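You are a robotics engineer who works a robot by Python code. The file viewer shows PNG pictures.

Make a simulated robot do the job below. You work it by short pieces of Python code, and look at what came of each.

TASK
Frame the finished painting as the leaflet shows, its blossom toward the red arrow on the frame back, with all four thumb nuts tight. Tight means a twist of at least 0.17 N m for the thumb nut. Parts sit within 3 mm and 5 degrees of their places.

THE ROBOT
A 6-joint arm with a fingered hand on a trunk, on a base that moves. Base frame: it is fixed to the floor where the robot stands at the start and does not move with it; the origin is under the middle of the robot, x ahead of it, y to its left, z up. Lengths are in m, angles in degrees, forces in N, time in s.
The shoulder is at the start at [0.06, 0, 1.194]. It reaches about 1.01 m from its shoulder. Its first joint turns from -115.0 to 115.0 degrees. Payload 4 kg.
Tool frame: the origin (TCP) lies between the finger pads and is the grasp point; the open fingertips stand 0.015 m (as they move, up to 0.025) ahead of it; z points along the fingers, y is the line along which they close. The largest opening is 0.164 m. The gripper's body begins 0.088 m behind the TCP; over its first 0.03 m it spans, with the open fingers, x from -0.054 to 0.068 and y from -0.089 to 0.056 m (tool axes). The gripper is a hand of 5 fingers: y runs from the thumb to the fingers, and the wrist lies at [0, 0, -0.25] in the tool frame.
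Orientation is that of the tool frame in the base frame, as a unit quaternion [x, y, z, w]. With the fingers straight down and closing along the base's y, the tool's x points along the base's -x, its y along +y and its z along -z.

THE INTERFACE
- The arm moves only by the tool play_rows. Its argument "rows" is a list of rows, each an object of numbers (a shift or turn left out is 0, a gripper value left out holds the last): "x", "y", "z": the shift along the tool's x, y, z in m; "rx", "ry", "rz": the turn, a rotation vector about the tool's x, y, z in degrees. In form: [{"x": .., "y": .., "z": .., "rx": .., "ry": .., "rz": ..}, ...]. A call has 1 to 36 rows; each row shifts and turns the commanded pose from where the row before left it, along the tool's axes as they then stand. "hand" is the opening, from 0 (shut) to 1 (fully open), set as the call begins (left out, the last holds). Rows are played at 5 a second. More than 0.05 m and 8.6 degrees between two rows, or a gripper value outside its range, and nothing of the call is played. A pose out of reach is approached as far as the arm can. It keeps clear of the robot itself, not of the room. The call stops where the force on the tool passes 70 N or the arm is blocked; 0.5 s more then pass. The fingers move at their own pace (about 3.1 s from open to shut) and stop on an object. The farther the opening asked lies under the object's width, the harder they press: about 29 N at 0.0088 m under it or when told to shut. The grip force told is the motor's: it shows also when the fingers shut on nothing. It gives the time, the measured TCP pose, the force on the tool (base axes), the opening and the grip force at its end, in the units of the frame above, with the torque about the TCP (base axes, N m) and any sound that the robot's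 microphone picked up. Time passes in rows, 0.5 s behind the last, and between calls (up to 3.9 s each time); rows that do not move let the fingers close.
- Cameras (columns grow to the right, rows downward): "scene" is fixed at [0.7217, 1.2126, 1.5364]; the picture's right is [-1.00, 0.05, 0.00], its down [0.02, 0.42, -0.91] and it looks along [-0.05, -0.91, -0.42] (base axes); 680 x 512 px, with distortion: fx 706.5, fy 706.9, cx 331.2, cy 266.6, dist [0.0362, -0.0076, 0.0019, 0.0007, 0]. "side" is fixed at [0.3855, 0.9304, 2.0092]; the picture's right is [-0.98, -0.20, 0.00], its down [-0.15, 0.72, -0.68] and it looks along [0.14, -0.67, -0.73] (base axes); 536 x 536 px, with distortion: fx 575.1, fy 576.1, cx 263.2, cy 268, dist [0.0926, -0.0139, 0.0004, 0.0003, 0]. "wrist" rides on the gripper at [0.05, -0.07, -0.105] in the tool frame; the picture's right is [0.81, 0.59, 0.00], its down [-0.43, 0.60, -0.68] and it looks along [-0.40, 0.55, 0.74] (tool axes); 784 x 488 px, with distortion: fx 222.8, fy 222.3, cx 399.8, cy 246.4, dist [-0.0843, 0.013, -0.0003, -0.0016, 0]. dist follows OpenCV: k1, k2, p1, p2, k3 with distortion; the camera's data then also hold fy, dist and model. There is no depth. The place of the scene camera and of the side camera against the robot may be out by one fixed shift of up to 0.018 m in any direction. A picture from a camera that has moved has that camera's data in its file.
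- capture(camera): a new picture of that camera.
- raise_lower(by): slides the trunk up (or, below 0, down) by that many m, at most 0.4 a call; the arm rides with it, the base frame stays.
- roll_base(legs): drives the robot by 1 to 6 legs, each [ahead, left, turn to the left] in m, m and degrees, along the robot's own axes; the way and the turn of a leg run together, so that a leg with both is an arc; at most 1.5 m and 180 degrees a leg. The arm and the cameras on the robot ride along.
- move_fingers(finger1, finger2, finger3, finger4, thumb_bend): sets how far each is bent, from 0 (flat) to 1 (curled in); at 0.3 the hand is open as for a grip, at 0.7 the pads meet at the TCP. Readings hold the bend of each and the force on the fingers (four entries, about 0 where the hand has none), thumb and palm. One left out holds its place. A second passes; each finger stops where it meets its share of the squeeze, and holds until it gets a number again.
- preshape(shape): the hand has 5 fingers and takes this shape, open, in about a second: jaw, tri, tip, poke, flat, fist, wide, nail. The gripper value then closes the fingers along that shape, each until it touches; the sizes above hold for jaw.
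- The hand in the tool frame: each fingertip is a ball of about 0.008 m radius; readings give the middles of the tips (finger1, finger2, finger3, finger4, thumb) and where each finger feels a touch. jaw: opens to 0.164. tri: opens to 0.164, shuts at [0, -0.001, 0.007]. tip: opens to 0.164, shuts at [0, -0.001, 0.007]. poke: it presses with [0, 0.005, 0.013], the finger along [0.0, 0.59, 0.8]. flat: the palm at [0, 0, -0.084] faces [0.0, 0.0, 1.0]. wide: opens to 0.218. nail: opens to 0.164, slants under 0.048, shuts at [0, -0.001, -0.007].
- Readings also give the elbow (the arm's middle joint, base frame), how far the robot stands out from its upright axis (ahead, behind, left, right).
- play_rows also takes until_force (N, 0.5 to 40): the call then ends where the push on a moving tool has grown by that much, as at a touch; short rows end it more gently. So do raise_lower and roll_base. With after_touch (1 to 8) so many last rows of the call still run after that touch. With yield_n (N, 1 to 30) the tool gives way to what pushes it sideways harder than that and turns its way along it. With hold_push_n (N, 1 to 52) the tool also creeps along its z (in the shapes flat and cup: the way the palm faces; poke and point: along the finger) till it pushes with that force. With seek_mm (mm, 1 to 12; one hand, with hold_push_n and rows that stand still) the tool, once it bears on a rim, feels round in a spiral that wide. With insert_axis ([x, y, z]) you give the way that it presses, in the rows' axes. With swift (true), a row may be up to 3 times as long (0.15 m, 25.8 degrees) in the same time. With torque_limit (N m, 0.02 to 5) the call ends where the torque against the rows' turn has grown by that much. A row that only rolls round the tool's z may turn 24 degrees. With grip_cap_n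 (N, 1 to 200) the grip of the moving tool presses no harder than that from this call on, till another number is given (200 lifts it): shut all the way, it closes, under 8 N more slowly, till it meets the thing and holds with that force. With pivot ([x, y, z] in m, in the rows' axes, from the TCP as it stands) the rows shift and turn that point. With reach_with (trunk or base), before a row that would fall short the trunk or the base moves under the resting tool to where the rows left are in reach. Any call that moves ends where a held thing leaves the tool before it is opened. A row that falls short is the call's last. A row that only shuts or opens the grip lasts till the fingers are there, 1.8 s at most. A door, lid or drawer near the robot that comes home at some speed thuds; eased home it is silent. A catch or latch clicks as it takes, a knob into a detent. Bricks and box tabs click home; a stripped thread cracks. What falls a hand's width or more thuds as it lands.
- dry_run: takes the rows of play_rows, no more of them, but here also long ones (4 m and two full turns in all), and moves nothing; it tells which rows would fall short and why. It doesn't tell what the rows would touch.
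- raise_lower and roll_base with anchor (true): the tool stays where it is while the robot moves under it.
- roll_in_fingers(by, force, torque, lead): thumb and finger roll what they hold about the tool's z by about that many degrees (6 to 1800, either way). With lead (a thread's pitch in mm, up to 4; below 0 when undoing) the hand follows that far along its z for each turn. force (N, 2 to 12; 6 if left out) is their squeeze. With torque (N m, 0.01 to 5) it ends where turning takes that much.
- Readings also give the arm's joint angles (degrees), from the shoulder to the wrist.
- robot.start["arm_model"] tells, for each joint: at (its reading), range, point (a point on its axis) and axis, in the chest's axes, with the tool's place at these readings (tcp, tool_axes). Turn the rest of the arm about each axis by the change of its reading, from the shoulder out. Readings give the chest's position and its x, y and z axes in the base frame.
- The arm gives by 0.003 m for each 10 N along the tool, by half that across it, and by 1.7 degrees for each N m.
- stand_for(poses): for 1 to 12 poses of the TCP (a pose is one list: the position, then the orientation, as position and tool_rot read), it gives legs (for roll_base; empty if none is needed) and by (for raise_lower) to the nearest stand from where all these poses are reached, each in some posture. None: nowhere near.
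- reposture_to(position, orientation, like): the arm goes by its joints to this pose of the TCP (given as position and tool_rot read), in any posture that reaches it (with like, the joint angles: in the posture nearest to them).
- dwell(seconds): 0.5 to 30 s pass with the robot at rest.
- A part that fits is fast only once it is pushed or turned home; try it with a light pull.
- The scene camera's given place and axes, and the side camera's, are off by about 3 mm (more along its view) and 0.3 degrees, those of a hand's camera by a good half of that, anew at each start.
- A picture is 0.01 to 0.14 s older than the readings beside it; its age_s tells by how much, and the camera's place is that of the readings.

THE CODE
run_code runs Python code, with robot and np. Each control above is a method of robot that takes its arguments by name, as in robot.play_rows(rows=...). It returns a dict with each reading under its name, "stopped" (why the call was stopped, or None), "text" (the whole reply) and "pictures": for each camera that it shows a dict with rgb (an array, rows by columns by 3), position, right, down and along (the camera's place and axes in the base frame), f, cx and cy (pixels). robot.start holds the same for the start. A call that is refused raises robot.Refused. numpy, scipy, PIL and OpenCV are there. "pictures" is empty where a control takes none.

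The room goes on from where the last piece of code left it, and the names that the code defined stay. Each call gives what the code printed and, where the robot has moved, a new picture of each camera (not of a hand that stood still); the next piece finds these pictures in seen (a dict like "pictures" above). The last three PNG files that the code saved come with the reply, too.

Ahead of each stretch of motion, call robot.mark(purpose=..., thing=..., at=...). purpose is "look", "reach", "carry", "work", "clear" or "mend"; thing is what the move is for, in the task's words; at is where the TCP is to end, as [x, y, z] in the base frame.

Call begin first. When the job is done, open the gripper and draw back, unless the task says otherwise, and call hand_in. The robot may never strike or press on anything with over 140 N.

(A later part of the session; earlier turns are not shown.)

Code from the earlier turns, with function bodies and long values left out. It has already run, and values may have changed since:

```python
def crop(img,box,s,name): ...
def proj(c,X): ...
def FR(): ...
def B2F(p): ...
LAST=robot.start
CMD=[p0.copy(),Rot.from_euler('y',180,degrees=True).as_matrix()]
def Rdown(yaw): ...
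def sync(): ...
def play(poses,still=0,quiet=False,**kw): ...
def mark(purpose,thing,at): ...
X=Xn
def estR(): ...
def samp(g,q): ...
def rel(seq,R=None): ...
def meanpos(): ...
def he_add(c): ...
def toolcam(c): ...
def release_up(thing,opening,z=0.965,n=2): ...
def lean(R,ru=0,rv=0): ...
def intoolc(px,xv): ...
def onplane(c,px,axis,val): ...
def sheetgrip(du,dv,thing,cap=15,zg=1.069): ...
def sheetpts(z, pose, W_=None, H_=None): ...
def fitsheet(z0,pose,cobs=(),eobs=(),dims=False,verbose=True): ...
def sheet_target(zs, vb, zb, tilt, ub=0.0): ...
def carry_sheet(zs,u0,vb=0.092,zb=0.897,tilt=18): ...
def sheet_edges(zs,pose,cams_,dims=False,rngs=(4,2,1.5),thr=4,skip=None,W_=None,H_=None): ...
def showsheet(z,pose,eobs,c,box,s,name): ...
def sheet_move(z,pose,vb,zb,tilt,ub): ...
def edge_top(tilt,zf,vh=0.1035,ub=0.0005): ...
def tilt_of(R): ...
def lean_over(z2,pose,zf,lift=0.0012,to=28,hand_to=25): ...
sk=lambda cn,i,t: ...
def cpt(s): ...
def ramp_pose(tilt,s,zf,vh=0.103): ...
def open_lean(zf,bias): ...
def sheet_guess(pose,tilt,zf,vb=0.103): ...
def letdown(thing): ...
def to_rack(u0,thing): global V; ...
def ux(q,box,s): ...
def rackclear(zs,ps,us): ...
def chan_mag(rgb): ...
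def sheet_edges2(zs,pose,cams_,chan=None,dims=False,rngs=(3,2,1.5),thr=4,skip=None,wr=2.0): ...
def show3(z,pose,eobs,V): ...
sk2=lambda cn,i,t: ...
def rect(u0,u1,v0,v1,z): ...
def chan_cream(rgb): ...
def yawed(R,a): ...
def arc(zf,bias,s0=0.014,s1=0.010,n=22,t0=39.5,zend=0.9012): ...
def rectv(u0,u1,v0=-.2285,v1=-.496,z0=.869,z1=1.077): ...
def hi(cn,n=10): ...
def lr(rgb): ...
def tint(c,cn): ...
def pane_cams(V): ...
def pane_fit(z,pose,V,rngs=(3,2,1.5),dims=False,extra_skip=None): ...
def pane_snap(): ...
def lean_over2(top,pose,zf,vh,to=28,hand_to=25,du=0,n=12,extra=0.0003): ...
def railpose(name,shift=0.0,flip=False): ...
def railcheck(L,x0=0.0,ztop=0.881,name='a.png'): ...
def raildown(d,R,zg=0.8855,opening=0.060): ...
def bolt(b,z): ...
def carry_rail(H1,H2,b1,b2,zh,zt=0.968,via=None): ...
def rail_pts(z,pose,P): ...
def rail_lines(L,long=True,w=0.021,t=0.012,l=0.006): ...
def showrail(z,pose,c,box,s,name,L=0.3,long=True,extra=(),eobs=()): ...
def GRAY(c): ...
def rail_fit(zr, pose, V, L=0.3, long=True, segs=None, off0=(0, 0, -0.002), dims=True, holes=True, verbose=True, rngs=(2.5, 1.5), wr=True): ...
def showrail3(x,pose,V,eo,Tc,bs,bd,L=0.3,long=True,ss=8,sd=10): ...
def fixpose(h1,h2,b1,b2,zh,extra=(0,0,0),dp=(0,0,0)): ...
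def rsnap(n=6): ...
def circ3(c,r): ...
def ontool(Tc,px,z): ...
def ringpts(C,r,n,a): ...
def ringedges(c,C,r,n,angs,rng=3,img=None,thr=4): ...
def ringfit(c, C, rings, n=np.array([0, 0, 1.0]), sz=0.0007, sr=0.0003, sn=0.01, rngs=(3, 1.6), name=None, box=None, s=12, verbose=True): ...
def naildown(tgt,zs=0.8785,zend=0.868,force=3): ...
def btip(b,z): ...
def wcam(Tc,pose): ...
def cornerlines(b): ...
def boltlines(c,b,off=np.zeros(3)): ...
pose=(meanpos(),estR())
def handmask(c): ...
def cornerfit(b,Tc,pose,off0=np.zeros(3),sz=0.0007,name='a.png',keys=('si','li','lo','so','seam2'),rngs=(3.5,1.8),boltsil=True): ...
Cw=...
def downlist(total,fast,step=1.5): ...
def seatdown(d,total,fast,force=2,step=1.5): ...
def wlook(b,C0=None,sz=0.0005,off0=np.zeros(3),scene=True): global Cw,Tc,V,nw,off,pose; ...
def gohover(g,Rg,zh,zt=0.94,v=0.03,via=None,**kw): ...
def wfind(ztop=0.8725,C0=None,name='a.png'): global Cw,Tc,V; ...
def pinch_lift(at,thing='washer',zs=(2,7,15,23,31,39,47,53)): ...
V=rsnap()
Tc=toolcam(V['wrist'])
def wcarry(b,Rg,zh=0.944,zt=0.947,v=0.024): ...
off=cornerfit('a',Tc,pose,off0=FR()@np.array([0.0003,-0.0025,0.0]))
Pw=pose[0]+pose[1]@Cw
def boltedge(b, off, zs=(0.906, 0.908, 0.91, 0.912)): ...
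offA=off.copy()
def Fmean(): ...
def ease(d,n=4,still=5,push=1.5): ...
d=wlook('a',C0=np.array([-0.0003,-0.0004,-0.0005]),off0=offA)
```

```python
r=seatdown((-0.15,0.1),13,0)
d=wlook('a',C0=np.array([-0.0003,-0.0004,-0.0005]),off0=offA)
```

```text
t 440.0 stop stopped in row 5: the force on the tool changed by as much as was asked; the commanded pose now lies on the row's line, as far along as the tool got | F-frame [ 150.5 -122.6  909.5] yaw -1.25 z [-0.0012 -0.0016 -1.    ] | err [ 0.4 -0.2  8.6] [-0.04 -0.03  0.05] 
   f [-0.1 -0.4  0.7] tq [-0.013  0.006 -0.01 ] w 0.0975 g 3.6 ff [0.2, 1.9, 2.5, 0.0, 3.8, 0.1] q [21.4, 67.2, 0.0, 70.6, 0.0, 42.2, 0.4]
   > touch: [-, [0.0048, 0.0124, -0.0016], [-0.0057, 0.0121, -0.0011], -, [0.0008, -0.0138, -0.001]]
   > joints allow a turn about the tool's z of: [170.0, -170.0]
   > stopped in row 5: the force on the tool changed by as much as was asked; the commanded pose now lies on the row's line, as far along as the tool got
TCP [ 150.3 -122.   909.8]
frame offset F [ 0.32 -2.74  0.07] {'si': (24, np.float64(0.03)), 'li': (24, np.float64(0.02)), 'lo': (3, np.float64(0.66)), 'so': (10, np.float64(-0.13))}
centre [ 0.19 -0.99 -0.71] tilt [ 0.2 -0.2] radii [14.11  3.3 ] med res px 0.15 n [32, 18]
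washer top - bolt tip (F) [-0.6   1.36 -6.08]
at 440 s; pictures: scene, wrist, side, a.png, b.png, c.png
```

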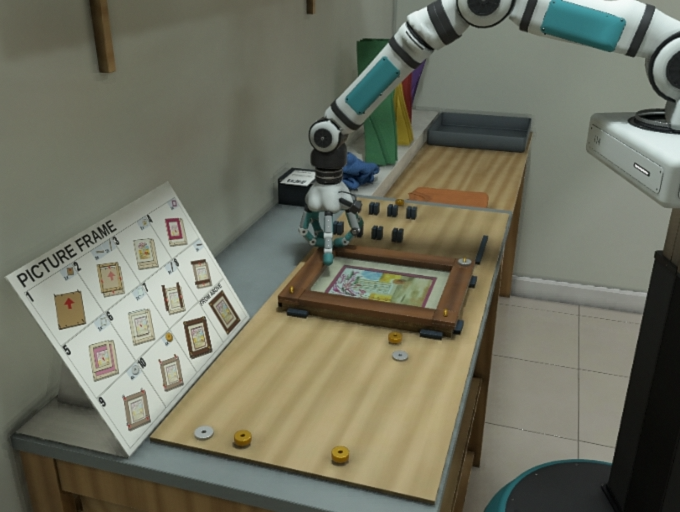

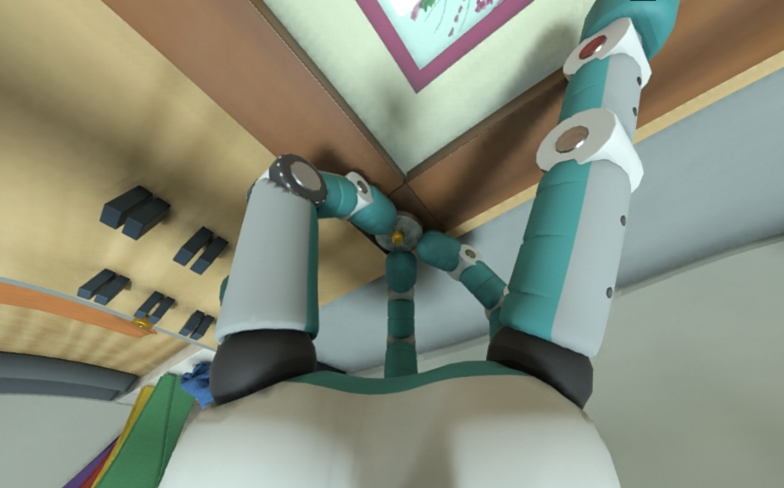

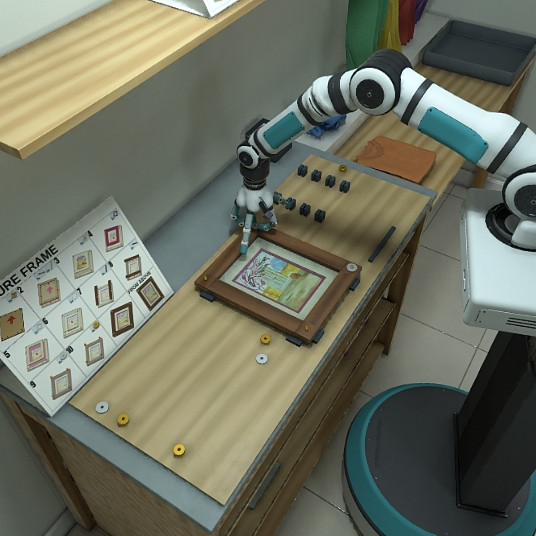

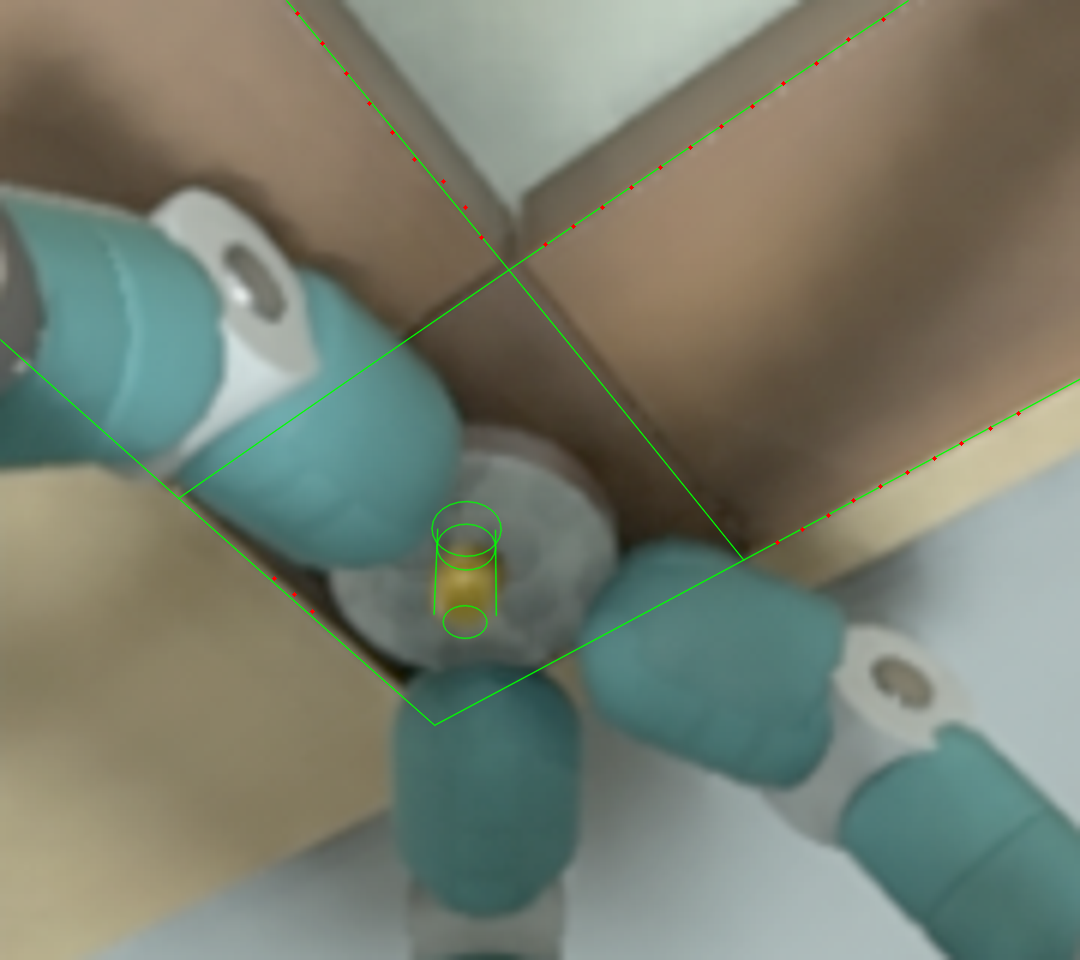

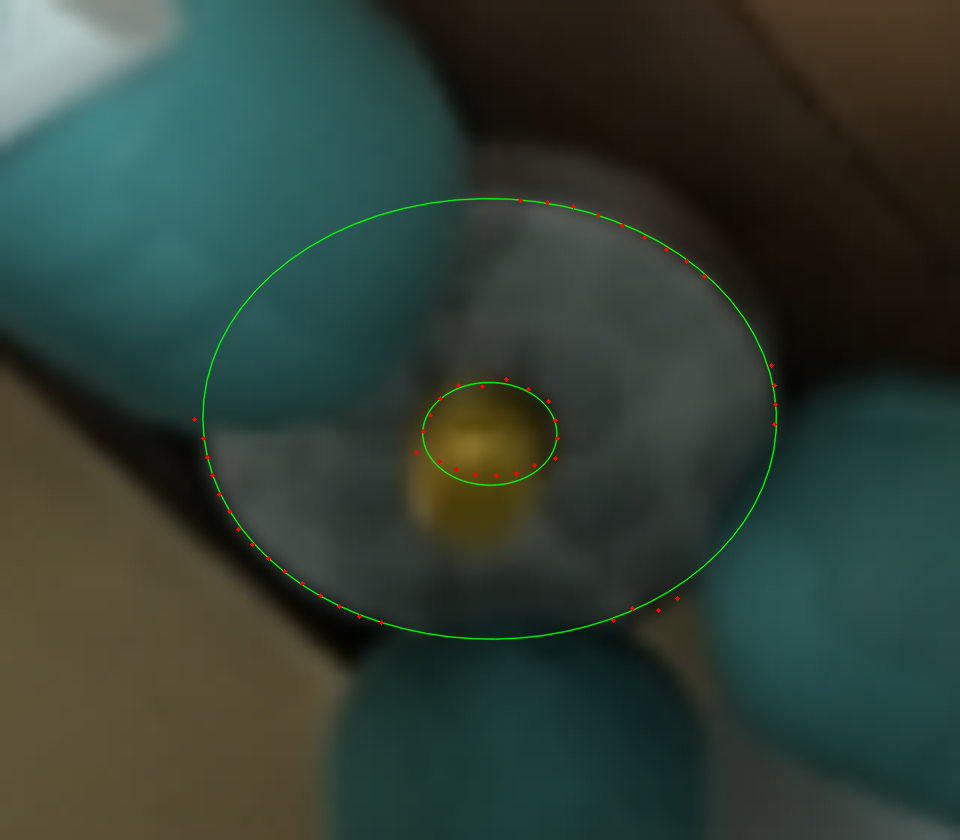

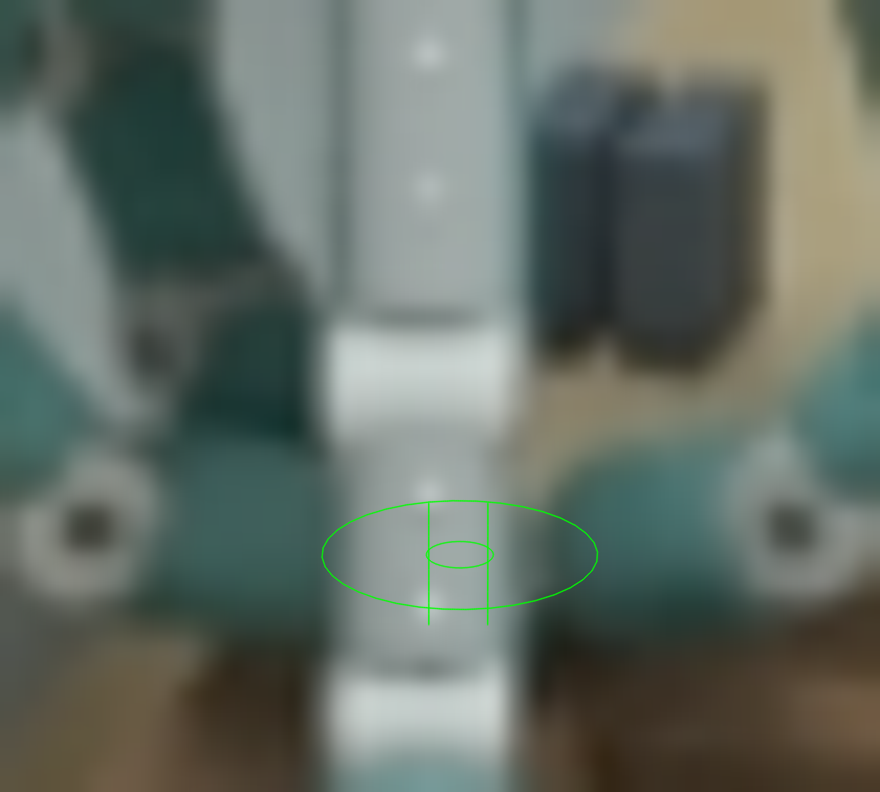

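```python
r=ease((-0.45,-0.65),still=7)
d=wlook('a',C0=np.array([-0.0003,-0.0004,-0.0007]),off0=offA)
```

```text
t 442.3 stop None | F-frame [ 149.3 -123.4  907.1] yaw -1.25 z [-0.0012 -0.0016 -1.    ] | err [-0.6 -0.8 -2.7] [-0.04 -0.03 -0.  ] 
   f [0.8 0.2 0.6] tq [-0.006 -0.013  0.03 ] w 0.0963 g 4.0 ff [0.1, 2.3, 2.6, 0.1, 3.1, 0.0] q [21.5, 67.3, 0.0, 70.8, 0.0, 41.9, 0.3]
   > mean force: [0.55, 0.11, 1.44]
   > touch: [-, [0.005, 0.0119, -0.0009], [-0.0064, 0.0124, -0.0011], -, [0.0008, -0.0141, -0.0008]]
   > joints allow a turn about the tool's z of: [170.0, -170.0]
TCP [ 149.1 -122.9  907.5] mean F [0.48 0.3  1.44]
frame offset F [ 0.08 -2.6   0.47] {'si': (24, np.float64(0.02)), 'li': (24, np.float64(0.07)), 'lo': (3, np.float64(0.54)), 'so': (9, np.float64(-0.16))}
centre [ 0.43 -0.94 -0.97] tilt [-0.7  0.2] radii [14.08  3.45] med res px 0.09 n [31, 18]
washer top - bolt tip (F) [-1.51  0.54 -8.49]
at 442 s; pictures: scene, wrist, side, a.png, b.png, c.png
```

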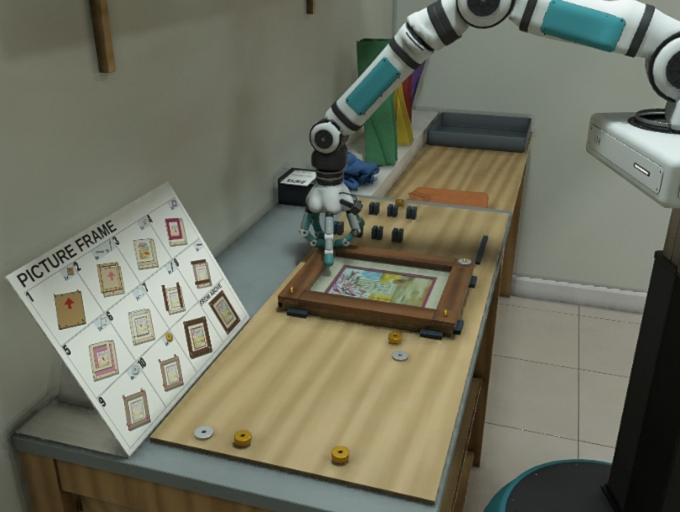

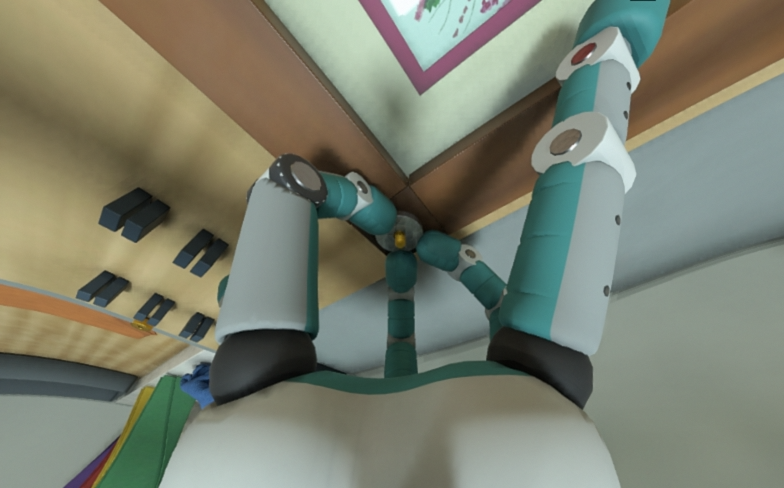

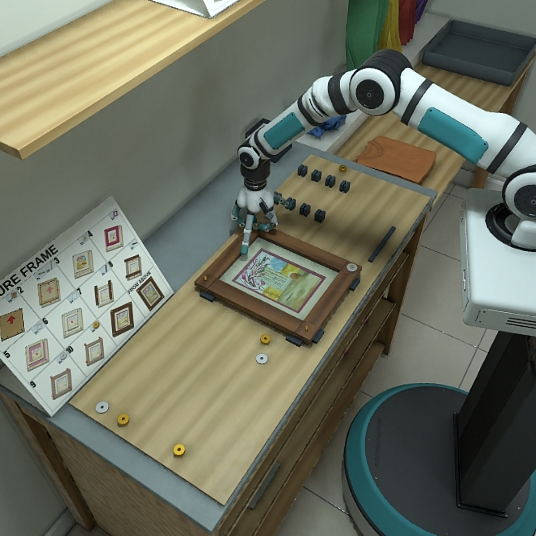

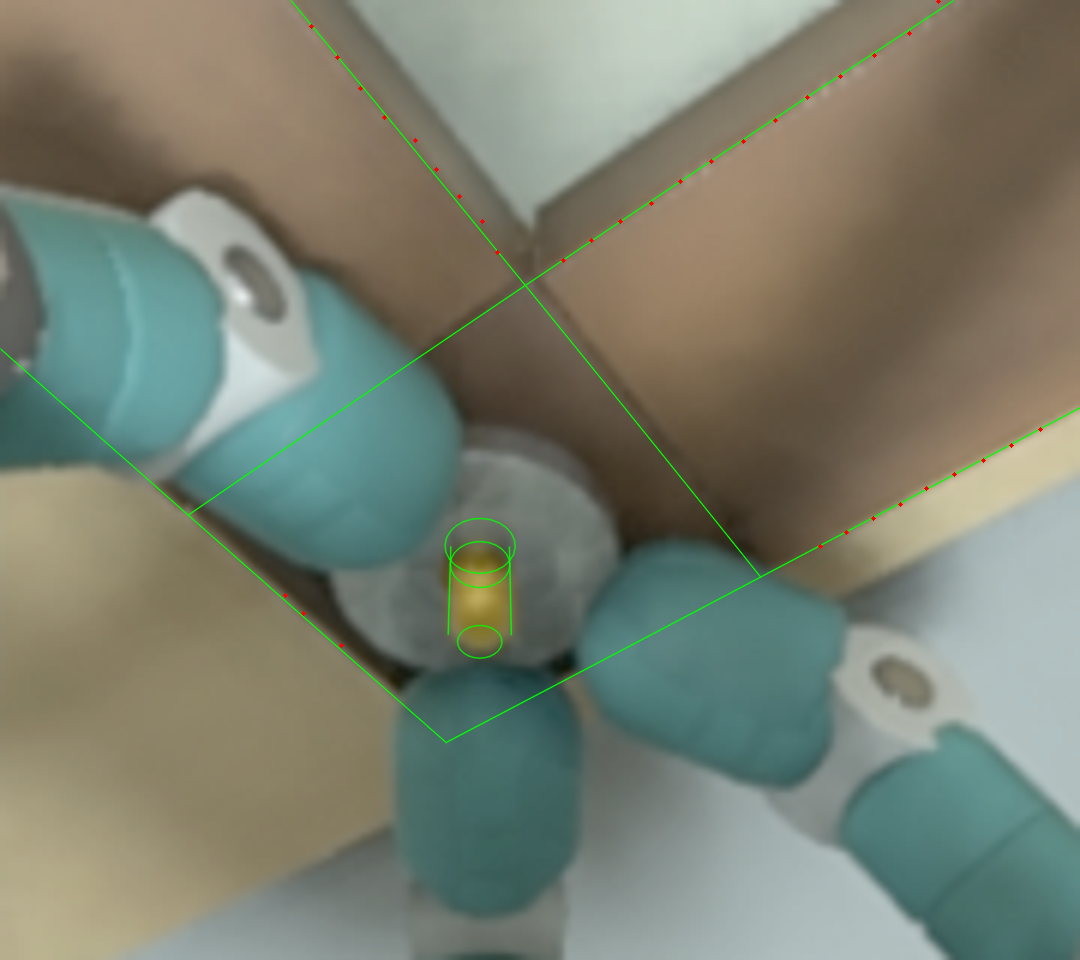

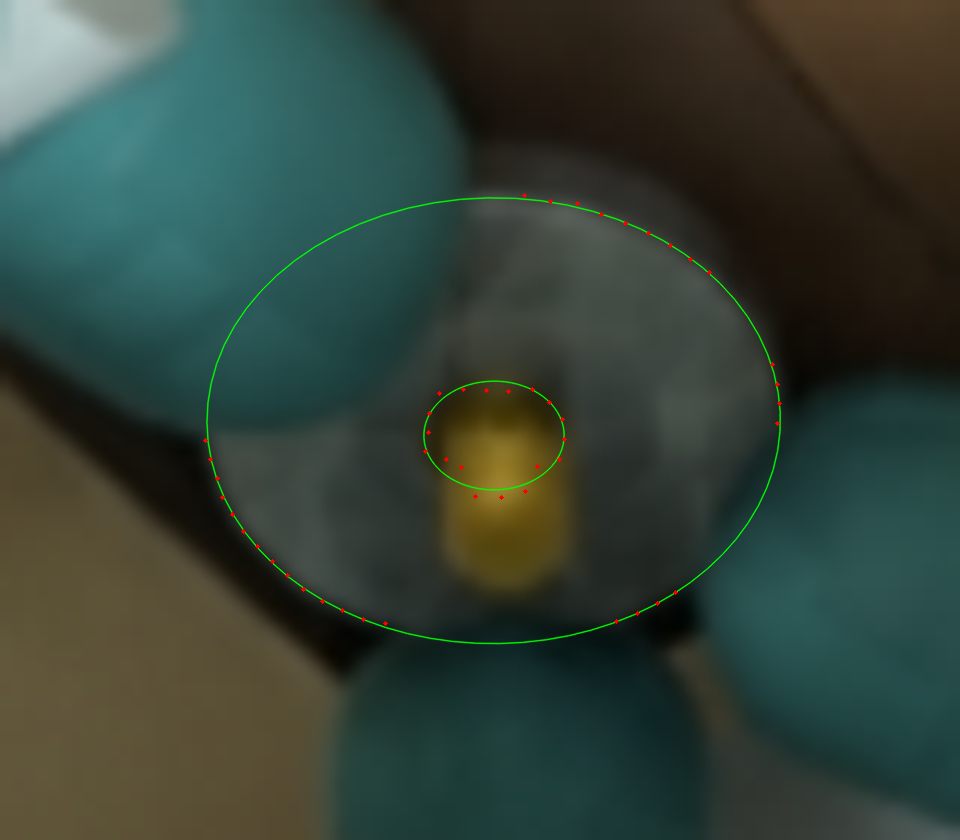

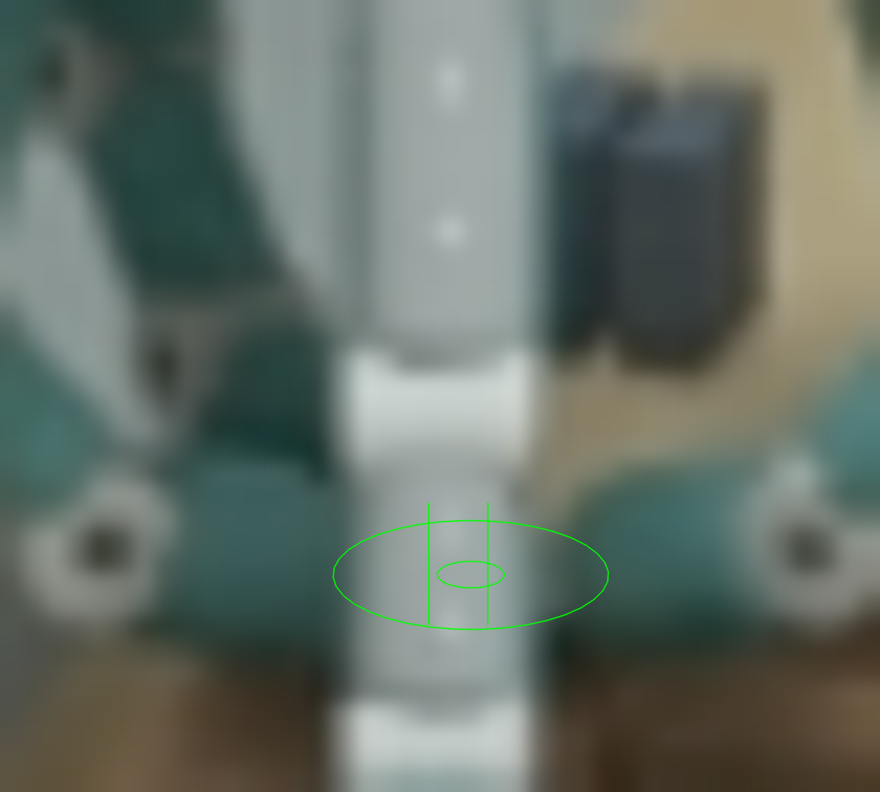

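```python
release_up('washer',0.041,z=0.94,n=2)
g=X['W2'].copy(); g[2]=0.8695; Rg=Rdown(-67.4)
mark('reach','washer',g)
r=gohover(g,Rg,0.896,zt=0.942)
Pw=wfind(ztop=0.8735)
crop(V['wrist']['rgb'],(280,120,560,340),4,'b.png'); crop(V['scene']['rgb'],(340,280,470,380),8,'c.png')
```

```text
t 444.1 stop None | F-frame [ 149.3 -123.6  906.9] yaw -1.25 z [-0.0012 -0.0016 -1.    ] | err [ 0.2 -0.7 -0.6] [-0.04 -0.03 -0.  ] 
   f [0.2 0.6 0.3] tq [ 0.007 -0.019 -0.01 ] w 0.0411 g 0.1 ff [0.0, 0.1, 0.1, 0.0, 0.0, 0.1] q [21.5, 67.3, 0.0, 70.8, 0.0, 41.9, 0.3]
   > mean force: [0.35, 0.15, 0.23]
   > joints allow a turn about the tool's z of: [170.0, -170.0]
ik: maxerr 0.000 min [-20.  50.   0.  71.  -0.  25.   0.] max [ 22.  66.   0. 102.  -0.  43. 108.] step [3. 3. 0. 4. 0. 2. 8.] n 25
t 449.4 stop None | F-frame [-89.3 230.  896.8] yaw -67.63 z [-0.0007  0.0019 -1.    ] | err [1.6 2.4 0.8] [ 0.11  0.04 -0.23] 
   f [ 0.4 -0.3  0.4] tq [-0.019 -0.007 -0.02 ] w 0.0411 g 0.1 ff [0.0, 0.0, 0.0, 0.1, 0.0, 0.0] q [-19.6, 56.5, 0.0, 98.0, 0.6, 25.4, 107.2]
   > joints allow a turn about the tool's z of: [60.0, -280.0]
centre [-0.78  1.96 23.13] tilt [ 0.1 -0.3] radii [13.98  3.35] med res px 0.1 n [38, 18]
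washer at [-89.1 227.7 873.4]
at 449 s; pictures: scene, wrist, side, a.png, b.png, c.png
```

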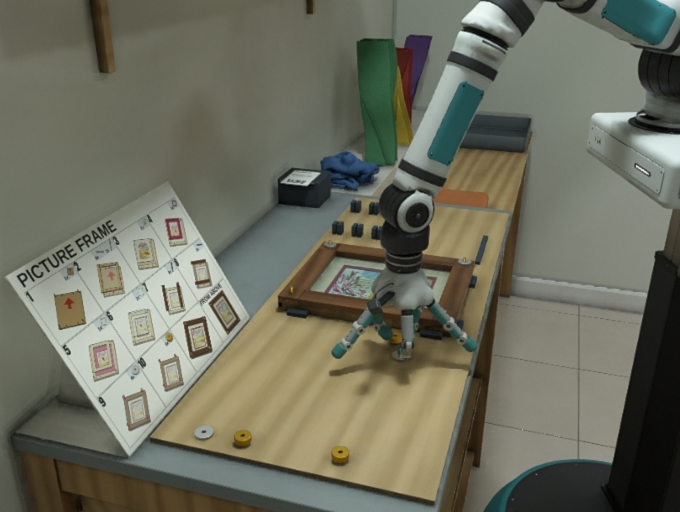

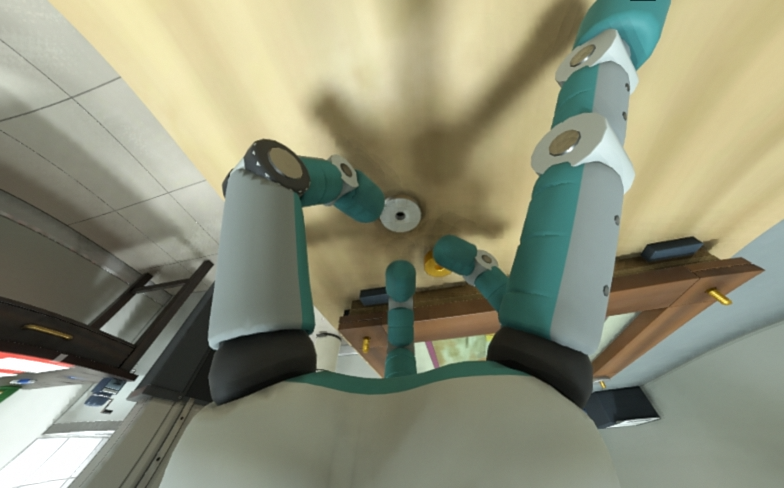

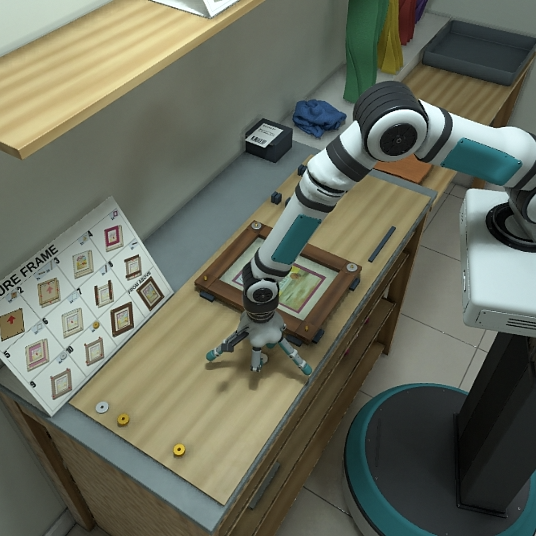

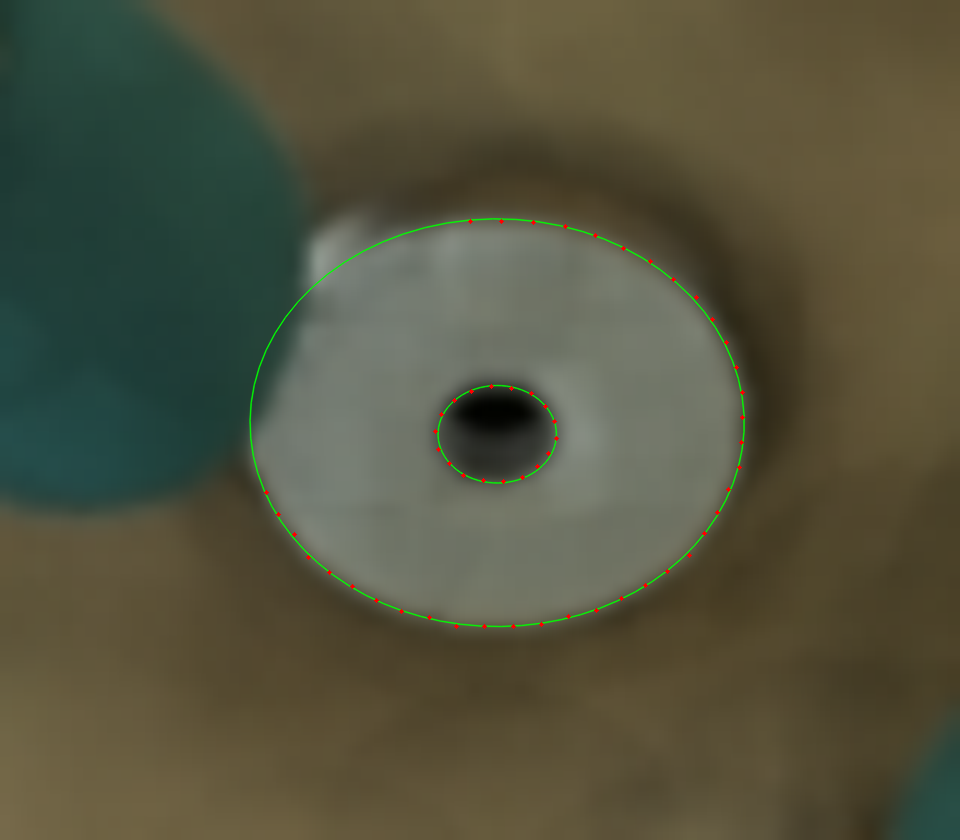

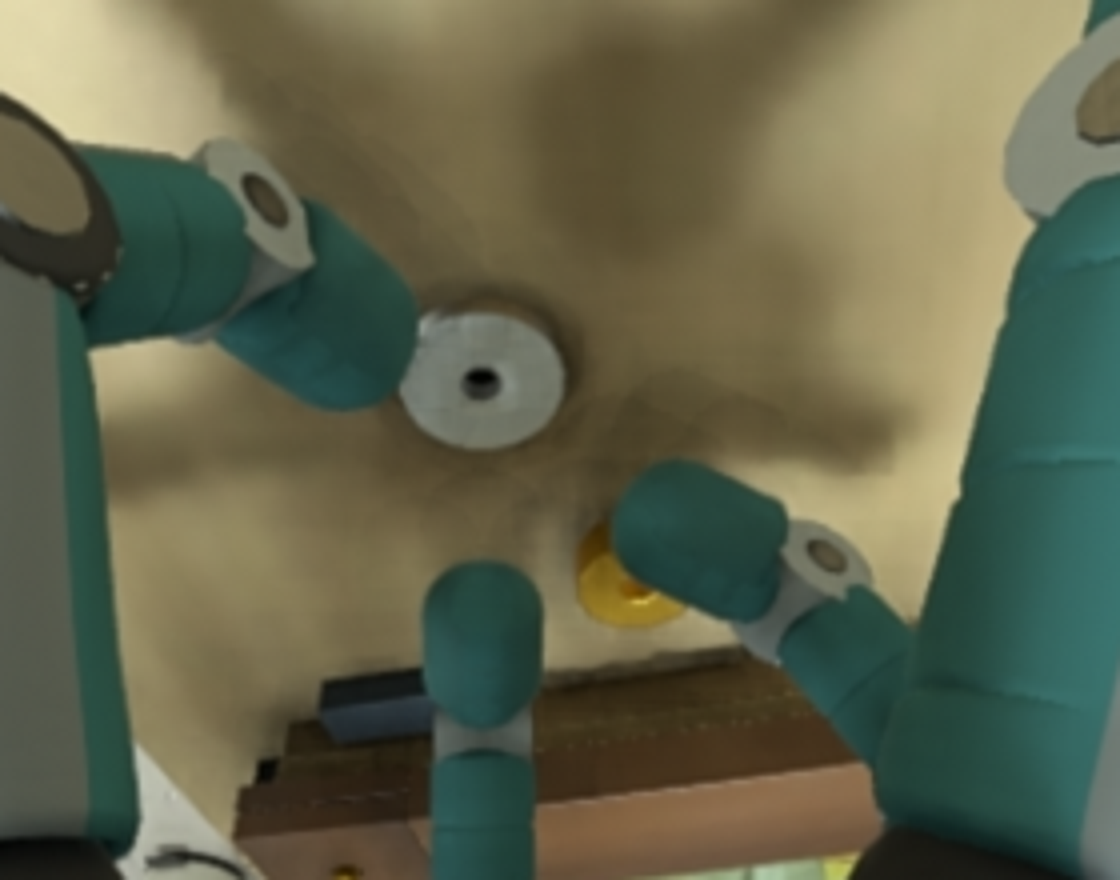

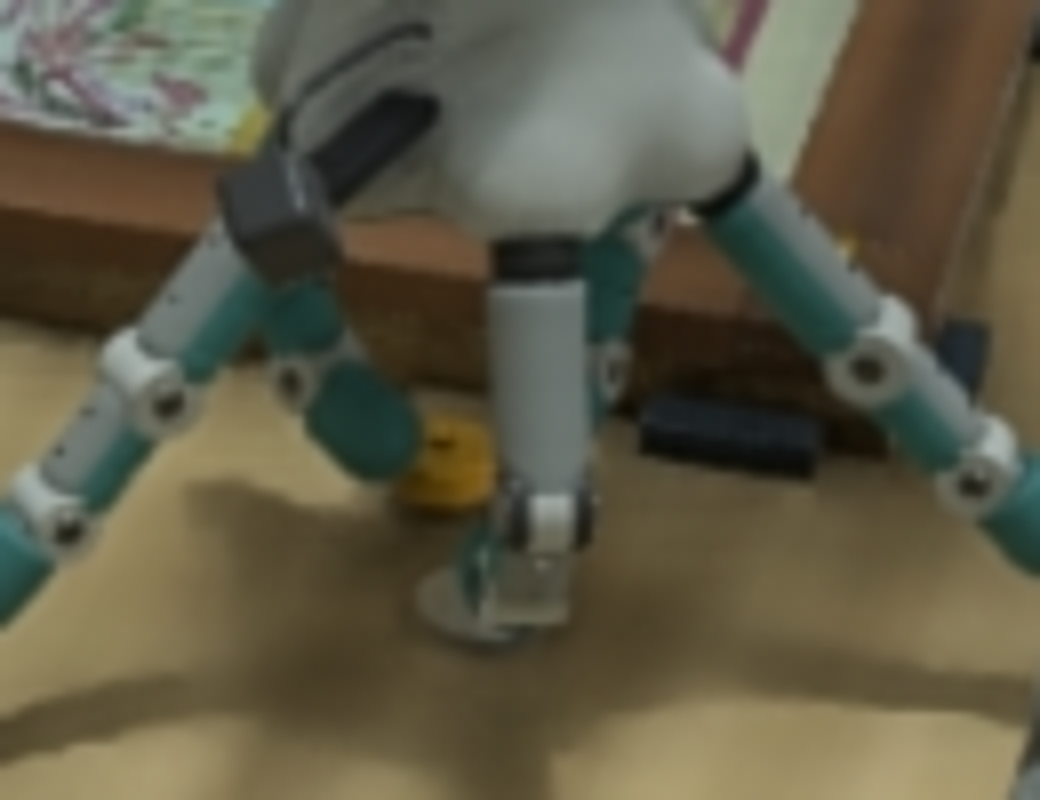

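```python
Pn=ontool(Tc,ux((635,590),(280,120,560,340),4),meanpos()[2]-0.8815); print('nut rel. to washer, tool',np.round((Pn-Cw)*1000,1),LAST['fingertips'])
assert abs(Pn[0]-Cw[0])<0.005
r=naildown(Pw,zs=0.877,zend=0.865)
if r['stopped'] and meanpos()[2]<0.8735:
    Pw=wfind(ztop=meanpos()[2]+0.003)
    if np.linalg.norm(Cw[:2])<0.003:
        r=pinch_lift(btip('d',0.907),zs=(2,7,15,23,31,39,47,55,62))
V=rsnap(); he_add(V['wrist']); Tc=toolcam(V['wrist'])
crop(V['wrist']['rgb'],(340,180,470,300),8,'b.png')
```

```text
nut rel. to washer, tool [-0.8 52.6 -8.1] [[0.1108, -0.0354, -0.008], [0.0169, 0.0222, -0.0068], [-0.0167, 0.023, -0.008], [-0.1128, -0.0372, -0.0103], [0.0002, -0.03, -0.0077]]
t 452.4 stop stopped in row 13: the force on the tool changed by as much as was asked; the commanded pose now lies on the row's line, as far along as the tool got | F-frame [-89.1 228.8 868.3] yaw -67.63 z [-0.0007  0.0019 -1.    ] | err [0.6 1.7 3. ] [ 0.   -0.04 -0.07] 
   f [ 0.3 -0.8  2.8] tq [-0.045 -0.049 -0.01 ] w 0.0418 g 0.0 ff [0.1, 0.2, 1.2, 0.1, 0.1, 0.0] q [-19.5, 60.3, 0.0, 95.9, 0.5, 23.7, 107.2]
   > touch: [-, -, [-0.0146, 0.0214, 0.0011], -, -]
   > joints allow a turn about the tool's z of: [60.0, -280.0]
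   > stopped in row 13: the force on the tool changed by as much as was asked; the commanded pose now lies on the row's line, as far along as the tool got
centre [-1.01  1.11 -3.46] tilt [0.  0.3] radii [14.14  3.39] med res px 0.11 n [38, 18]
washer at [-89.3 227.  872.1]
t 455.1 stop None | F-frame [-90.7 228.1 872.3] yaw -67.63 z [-0.0007  0.0019 -1.    ] | err [-2.  -0.3  3.7] [-0.   -0.04 -0.02] 
   f [-0.6 -0.2  4.9] tq [0.181 0.058 0.   ] w 0.0216 g 4.8 ff [2.2, 2.0, 2.2, 1.8, 4.3, 0.0] q [-19.6, 60.0, 0.0, 96.1, 0.7, 23.8, 107.1]
   > mean force: [0.0, 0.12, 4.83]
   > touch: [[0.105, -0.0335, 0.0032], [0.0051, 0.0121, -0.0012], [-0.0064, 0.0113, -0.001], [-0.105, -0.0343, 0.0031], [-0.0034, -0.0144, -0.0012]]
   > joints allow a turn about the tool's z of: [60.0, -280.0]
t 456.0 stop None | F-frame [-90.8 228.2 872. ] yaw -67.63 z [ 0.  0. -1.] | err [-0.   0.1 -0.3] [-0.11 -0.04 -0.  ] 
   f [-0.1  1.1  4.2] tq [ 0.044 -0.005 -0.05 ] w 0.0936 g 5.9 ff [0.0, 3.0, 2.1, 0.0, 6.0, 0.0] q [-19.6, 60.0, 0.0, 96.0, 0.2, 23.8, 107.7]
   > mean force: [0.28, 0.39, 4.47]
   > touch: [-, [0.0047, 0.0119, -0.0008], [-0.0063, 0.0121, -0.0003], -, [-0.0026, -0.0147, -0.0007]]
t 458.3 stop None | F-frame [-89.8 227.8 931.7] yaw -67.63 z [ 0.  0. -1.] | err [-0.4 -0.8 -2. ] [-0.05  0.02  0.05] 
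   f [-0.4 -0.1 -0.1] tq [ 0.016 -0.015 -0.02 ] w 0.0913 g 3.2 ff [0.0, 1.9, 2.2, 0.1, 3.2, 0.1] q [-19.6, 51.6, 0.0, 100.4, 0.0, 27.9, 107.8]
   > touch: [-, [0.0041, 0.0126, -0.001], [-0.006, 0.0128, 0.0002], -, [-0.0025, -0.0139, -0.0006]]
   > joints allow a turn about the tool's z of: [60.0, -280.0]
[0.12, 0.71, 0.71, 0.09, 0.59] [[0.1049, -0.0338, -0.0044], [0.0094, 0.0152, -0.0073], [-0.0109, 0.0152, -0.0078], [-0.1084, -0.0351, -0.0061], [0.0001, -0.0187, -0.0069]]
at 458 s; pictures: scene, wrist, side, a.png, b.png
```

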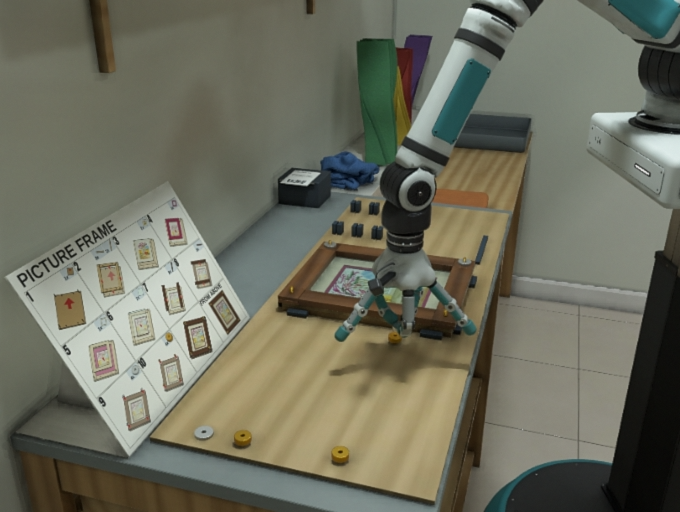

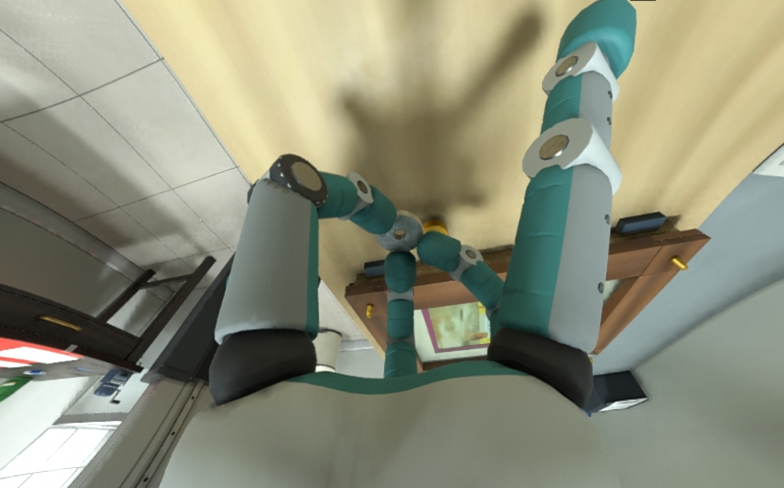

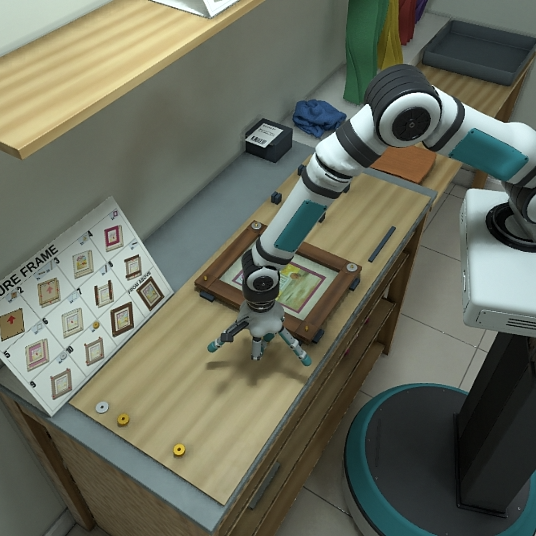

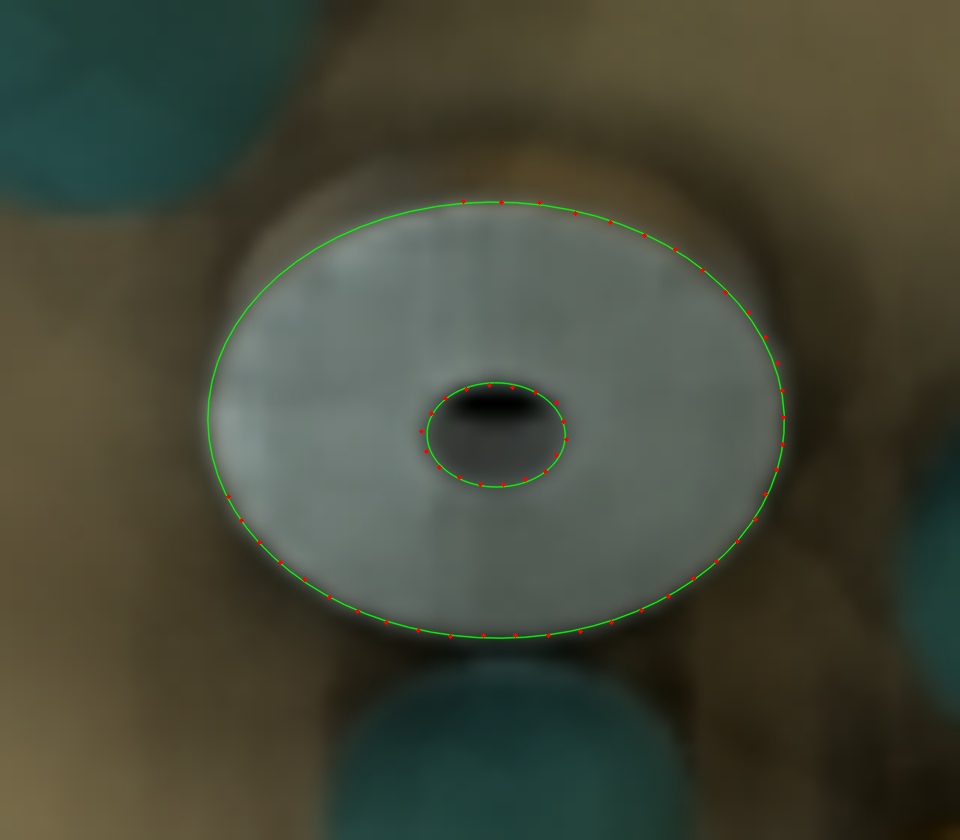

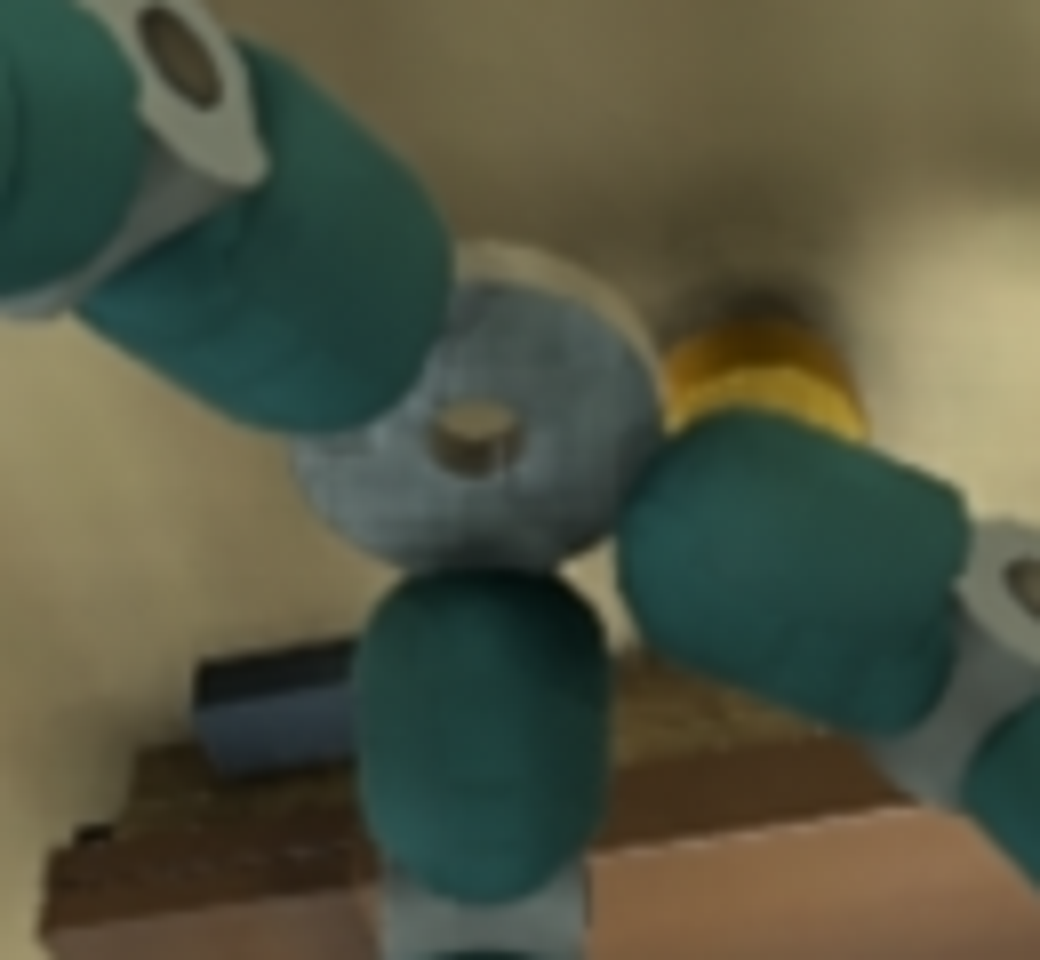

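```python
r=wcarry('d',Rdown(-67.6),zh=0.945,zt=0.945,v=0.02)
d=wlook('d',C0=np.array([-0.0005,0.0,0.0003]),off0=np.array([0,0,0.0005]))
boltedge('d',off)
```

```text
ik: maxerr 0.000 min [-20.  41.   0. 101.   0.  16. 102.] max [-14.  51.   0. 123.   0.  28. 108.] step [1. 2. 0. 3. 0. 2. 1.] n 11
t 460.7 stop None | F-frame [-150.4  121.2  943.8] yaw -67.63 z [ 0.  0. -1.] | err [-0.7  0.8 -1.2] [ 0.   -0.   -0.03] 
   f [ 0.3 -1.   0.1] tq [-0.03  -0.033  0.02 ] w 0.0913 g 3.9 ff [0.0, 1.9, 2.1, 0.1, 3.2, 0.0] q [-13.7, 41.4, 0.0, 122.6, 0.1, 15.9, 101.8]
   > touch: [-, [0.0049, 0.0111, -0.0002], [-0.0062, 0.0111, -0.0002], -, [-0.0036, -0.014, -0.0007]]
   > joints allow a turn about the tool's z of: [70.0, -270.0]
frame offset F [ 0.97 -2.52 -0.46] {'si': (4, np.float64(0.0)), 'li': (21, np.float64(0.05)), 'lo': (22, np.float64(0.15)), 'seam2': (2, np.float64(-0.7))}
centre [ 0.06 -0.41  0.09] tilt [-1.2  2.2] radii [14.19  3.5 ] med res px 0.12 n [32, 18]
washer top - bolt tip (F) [-1.84  3.73 28.23]
right edge off [0.2  0.1  0.05 0.05] dir F [ 0.98 -0.21  0.  ]
at 461 s; pictures: scene, wrist, side, a.png, b.png, c.png
```

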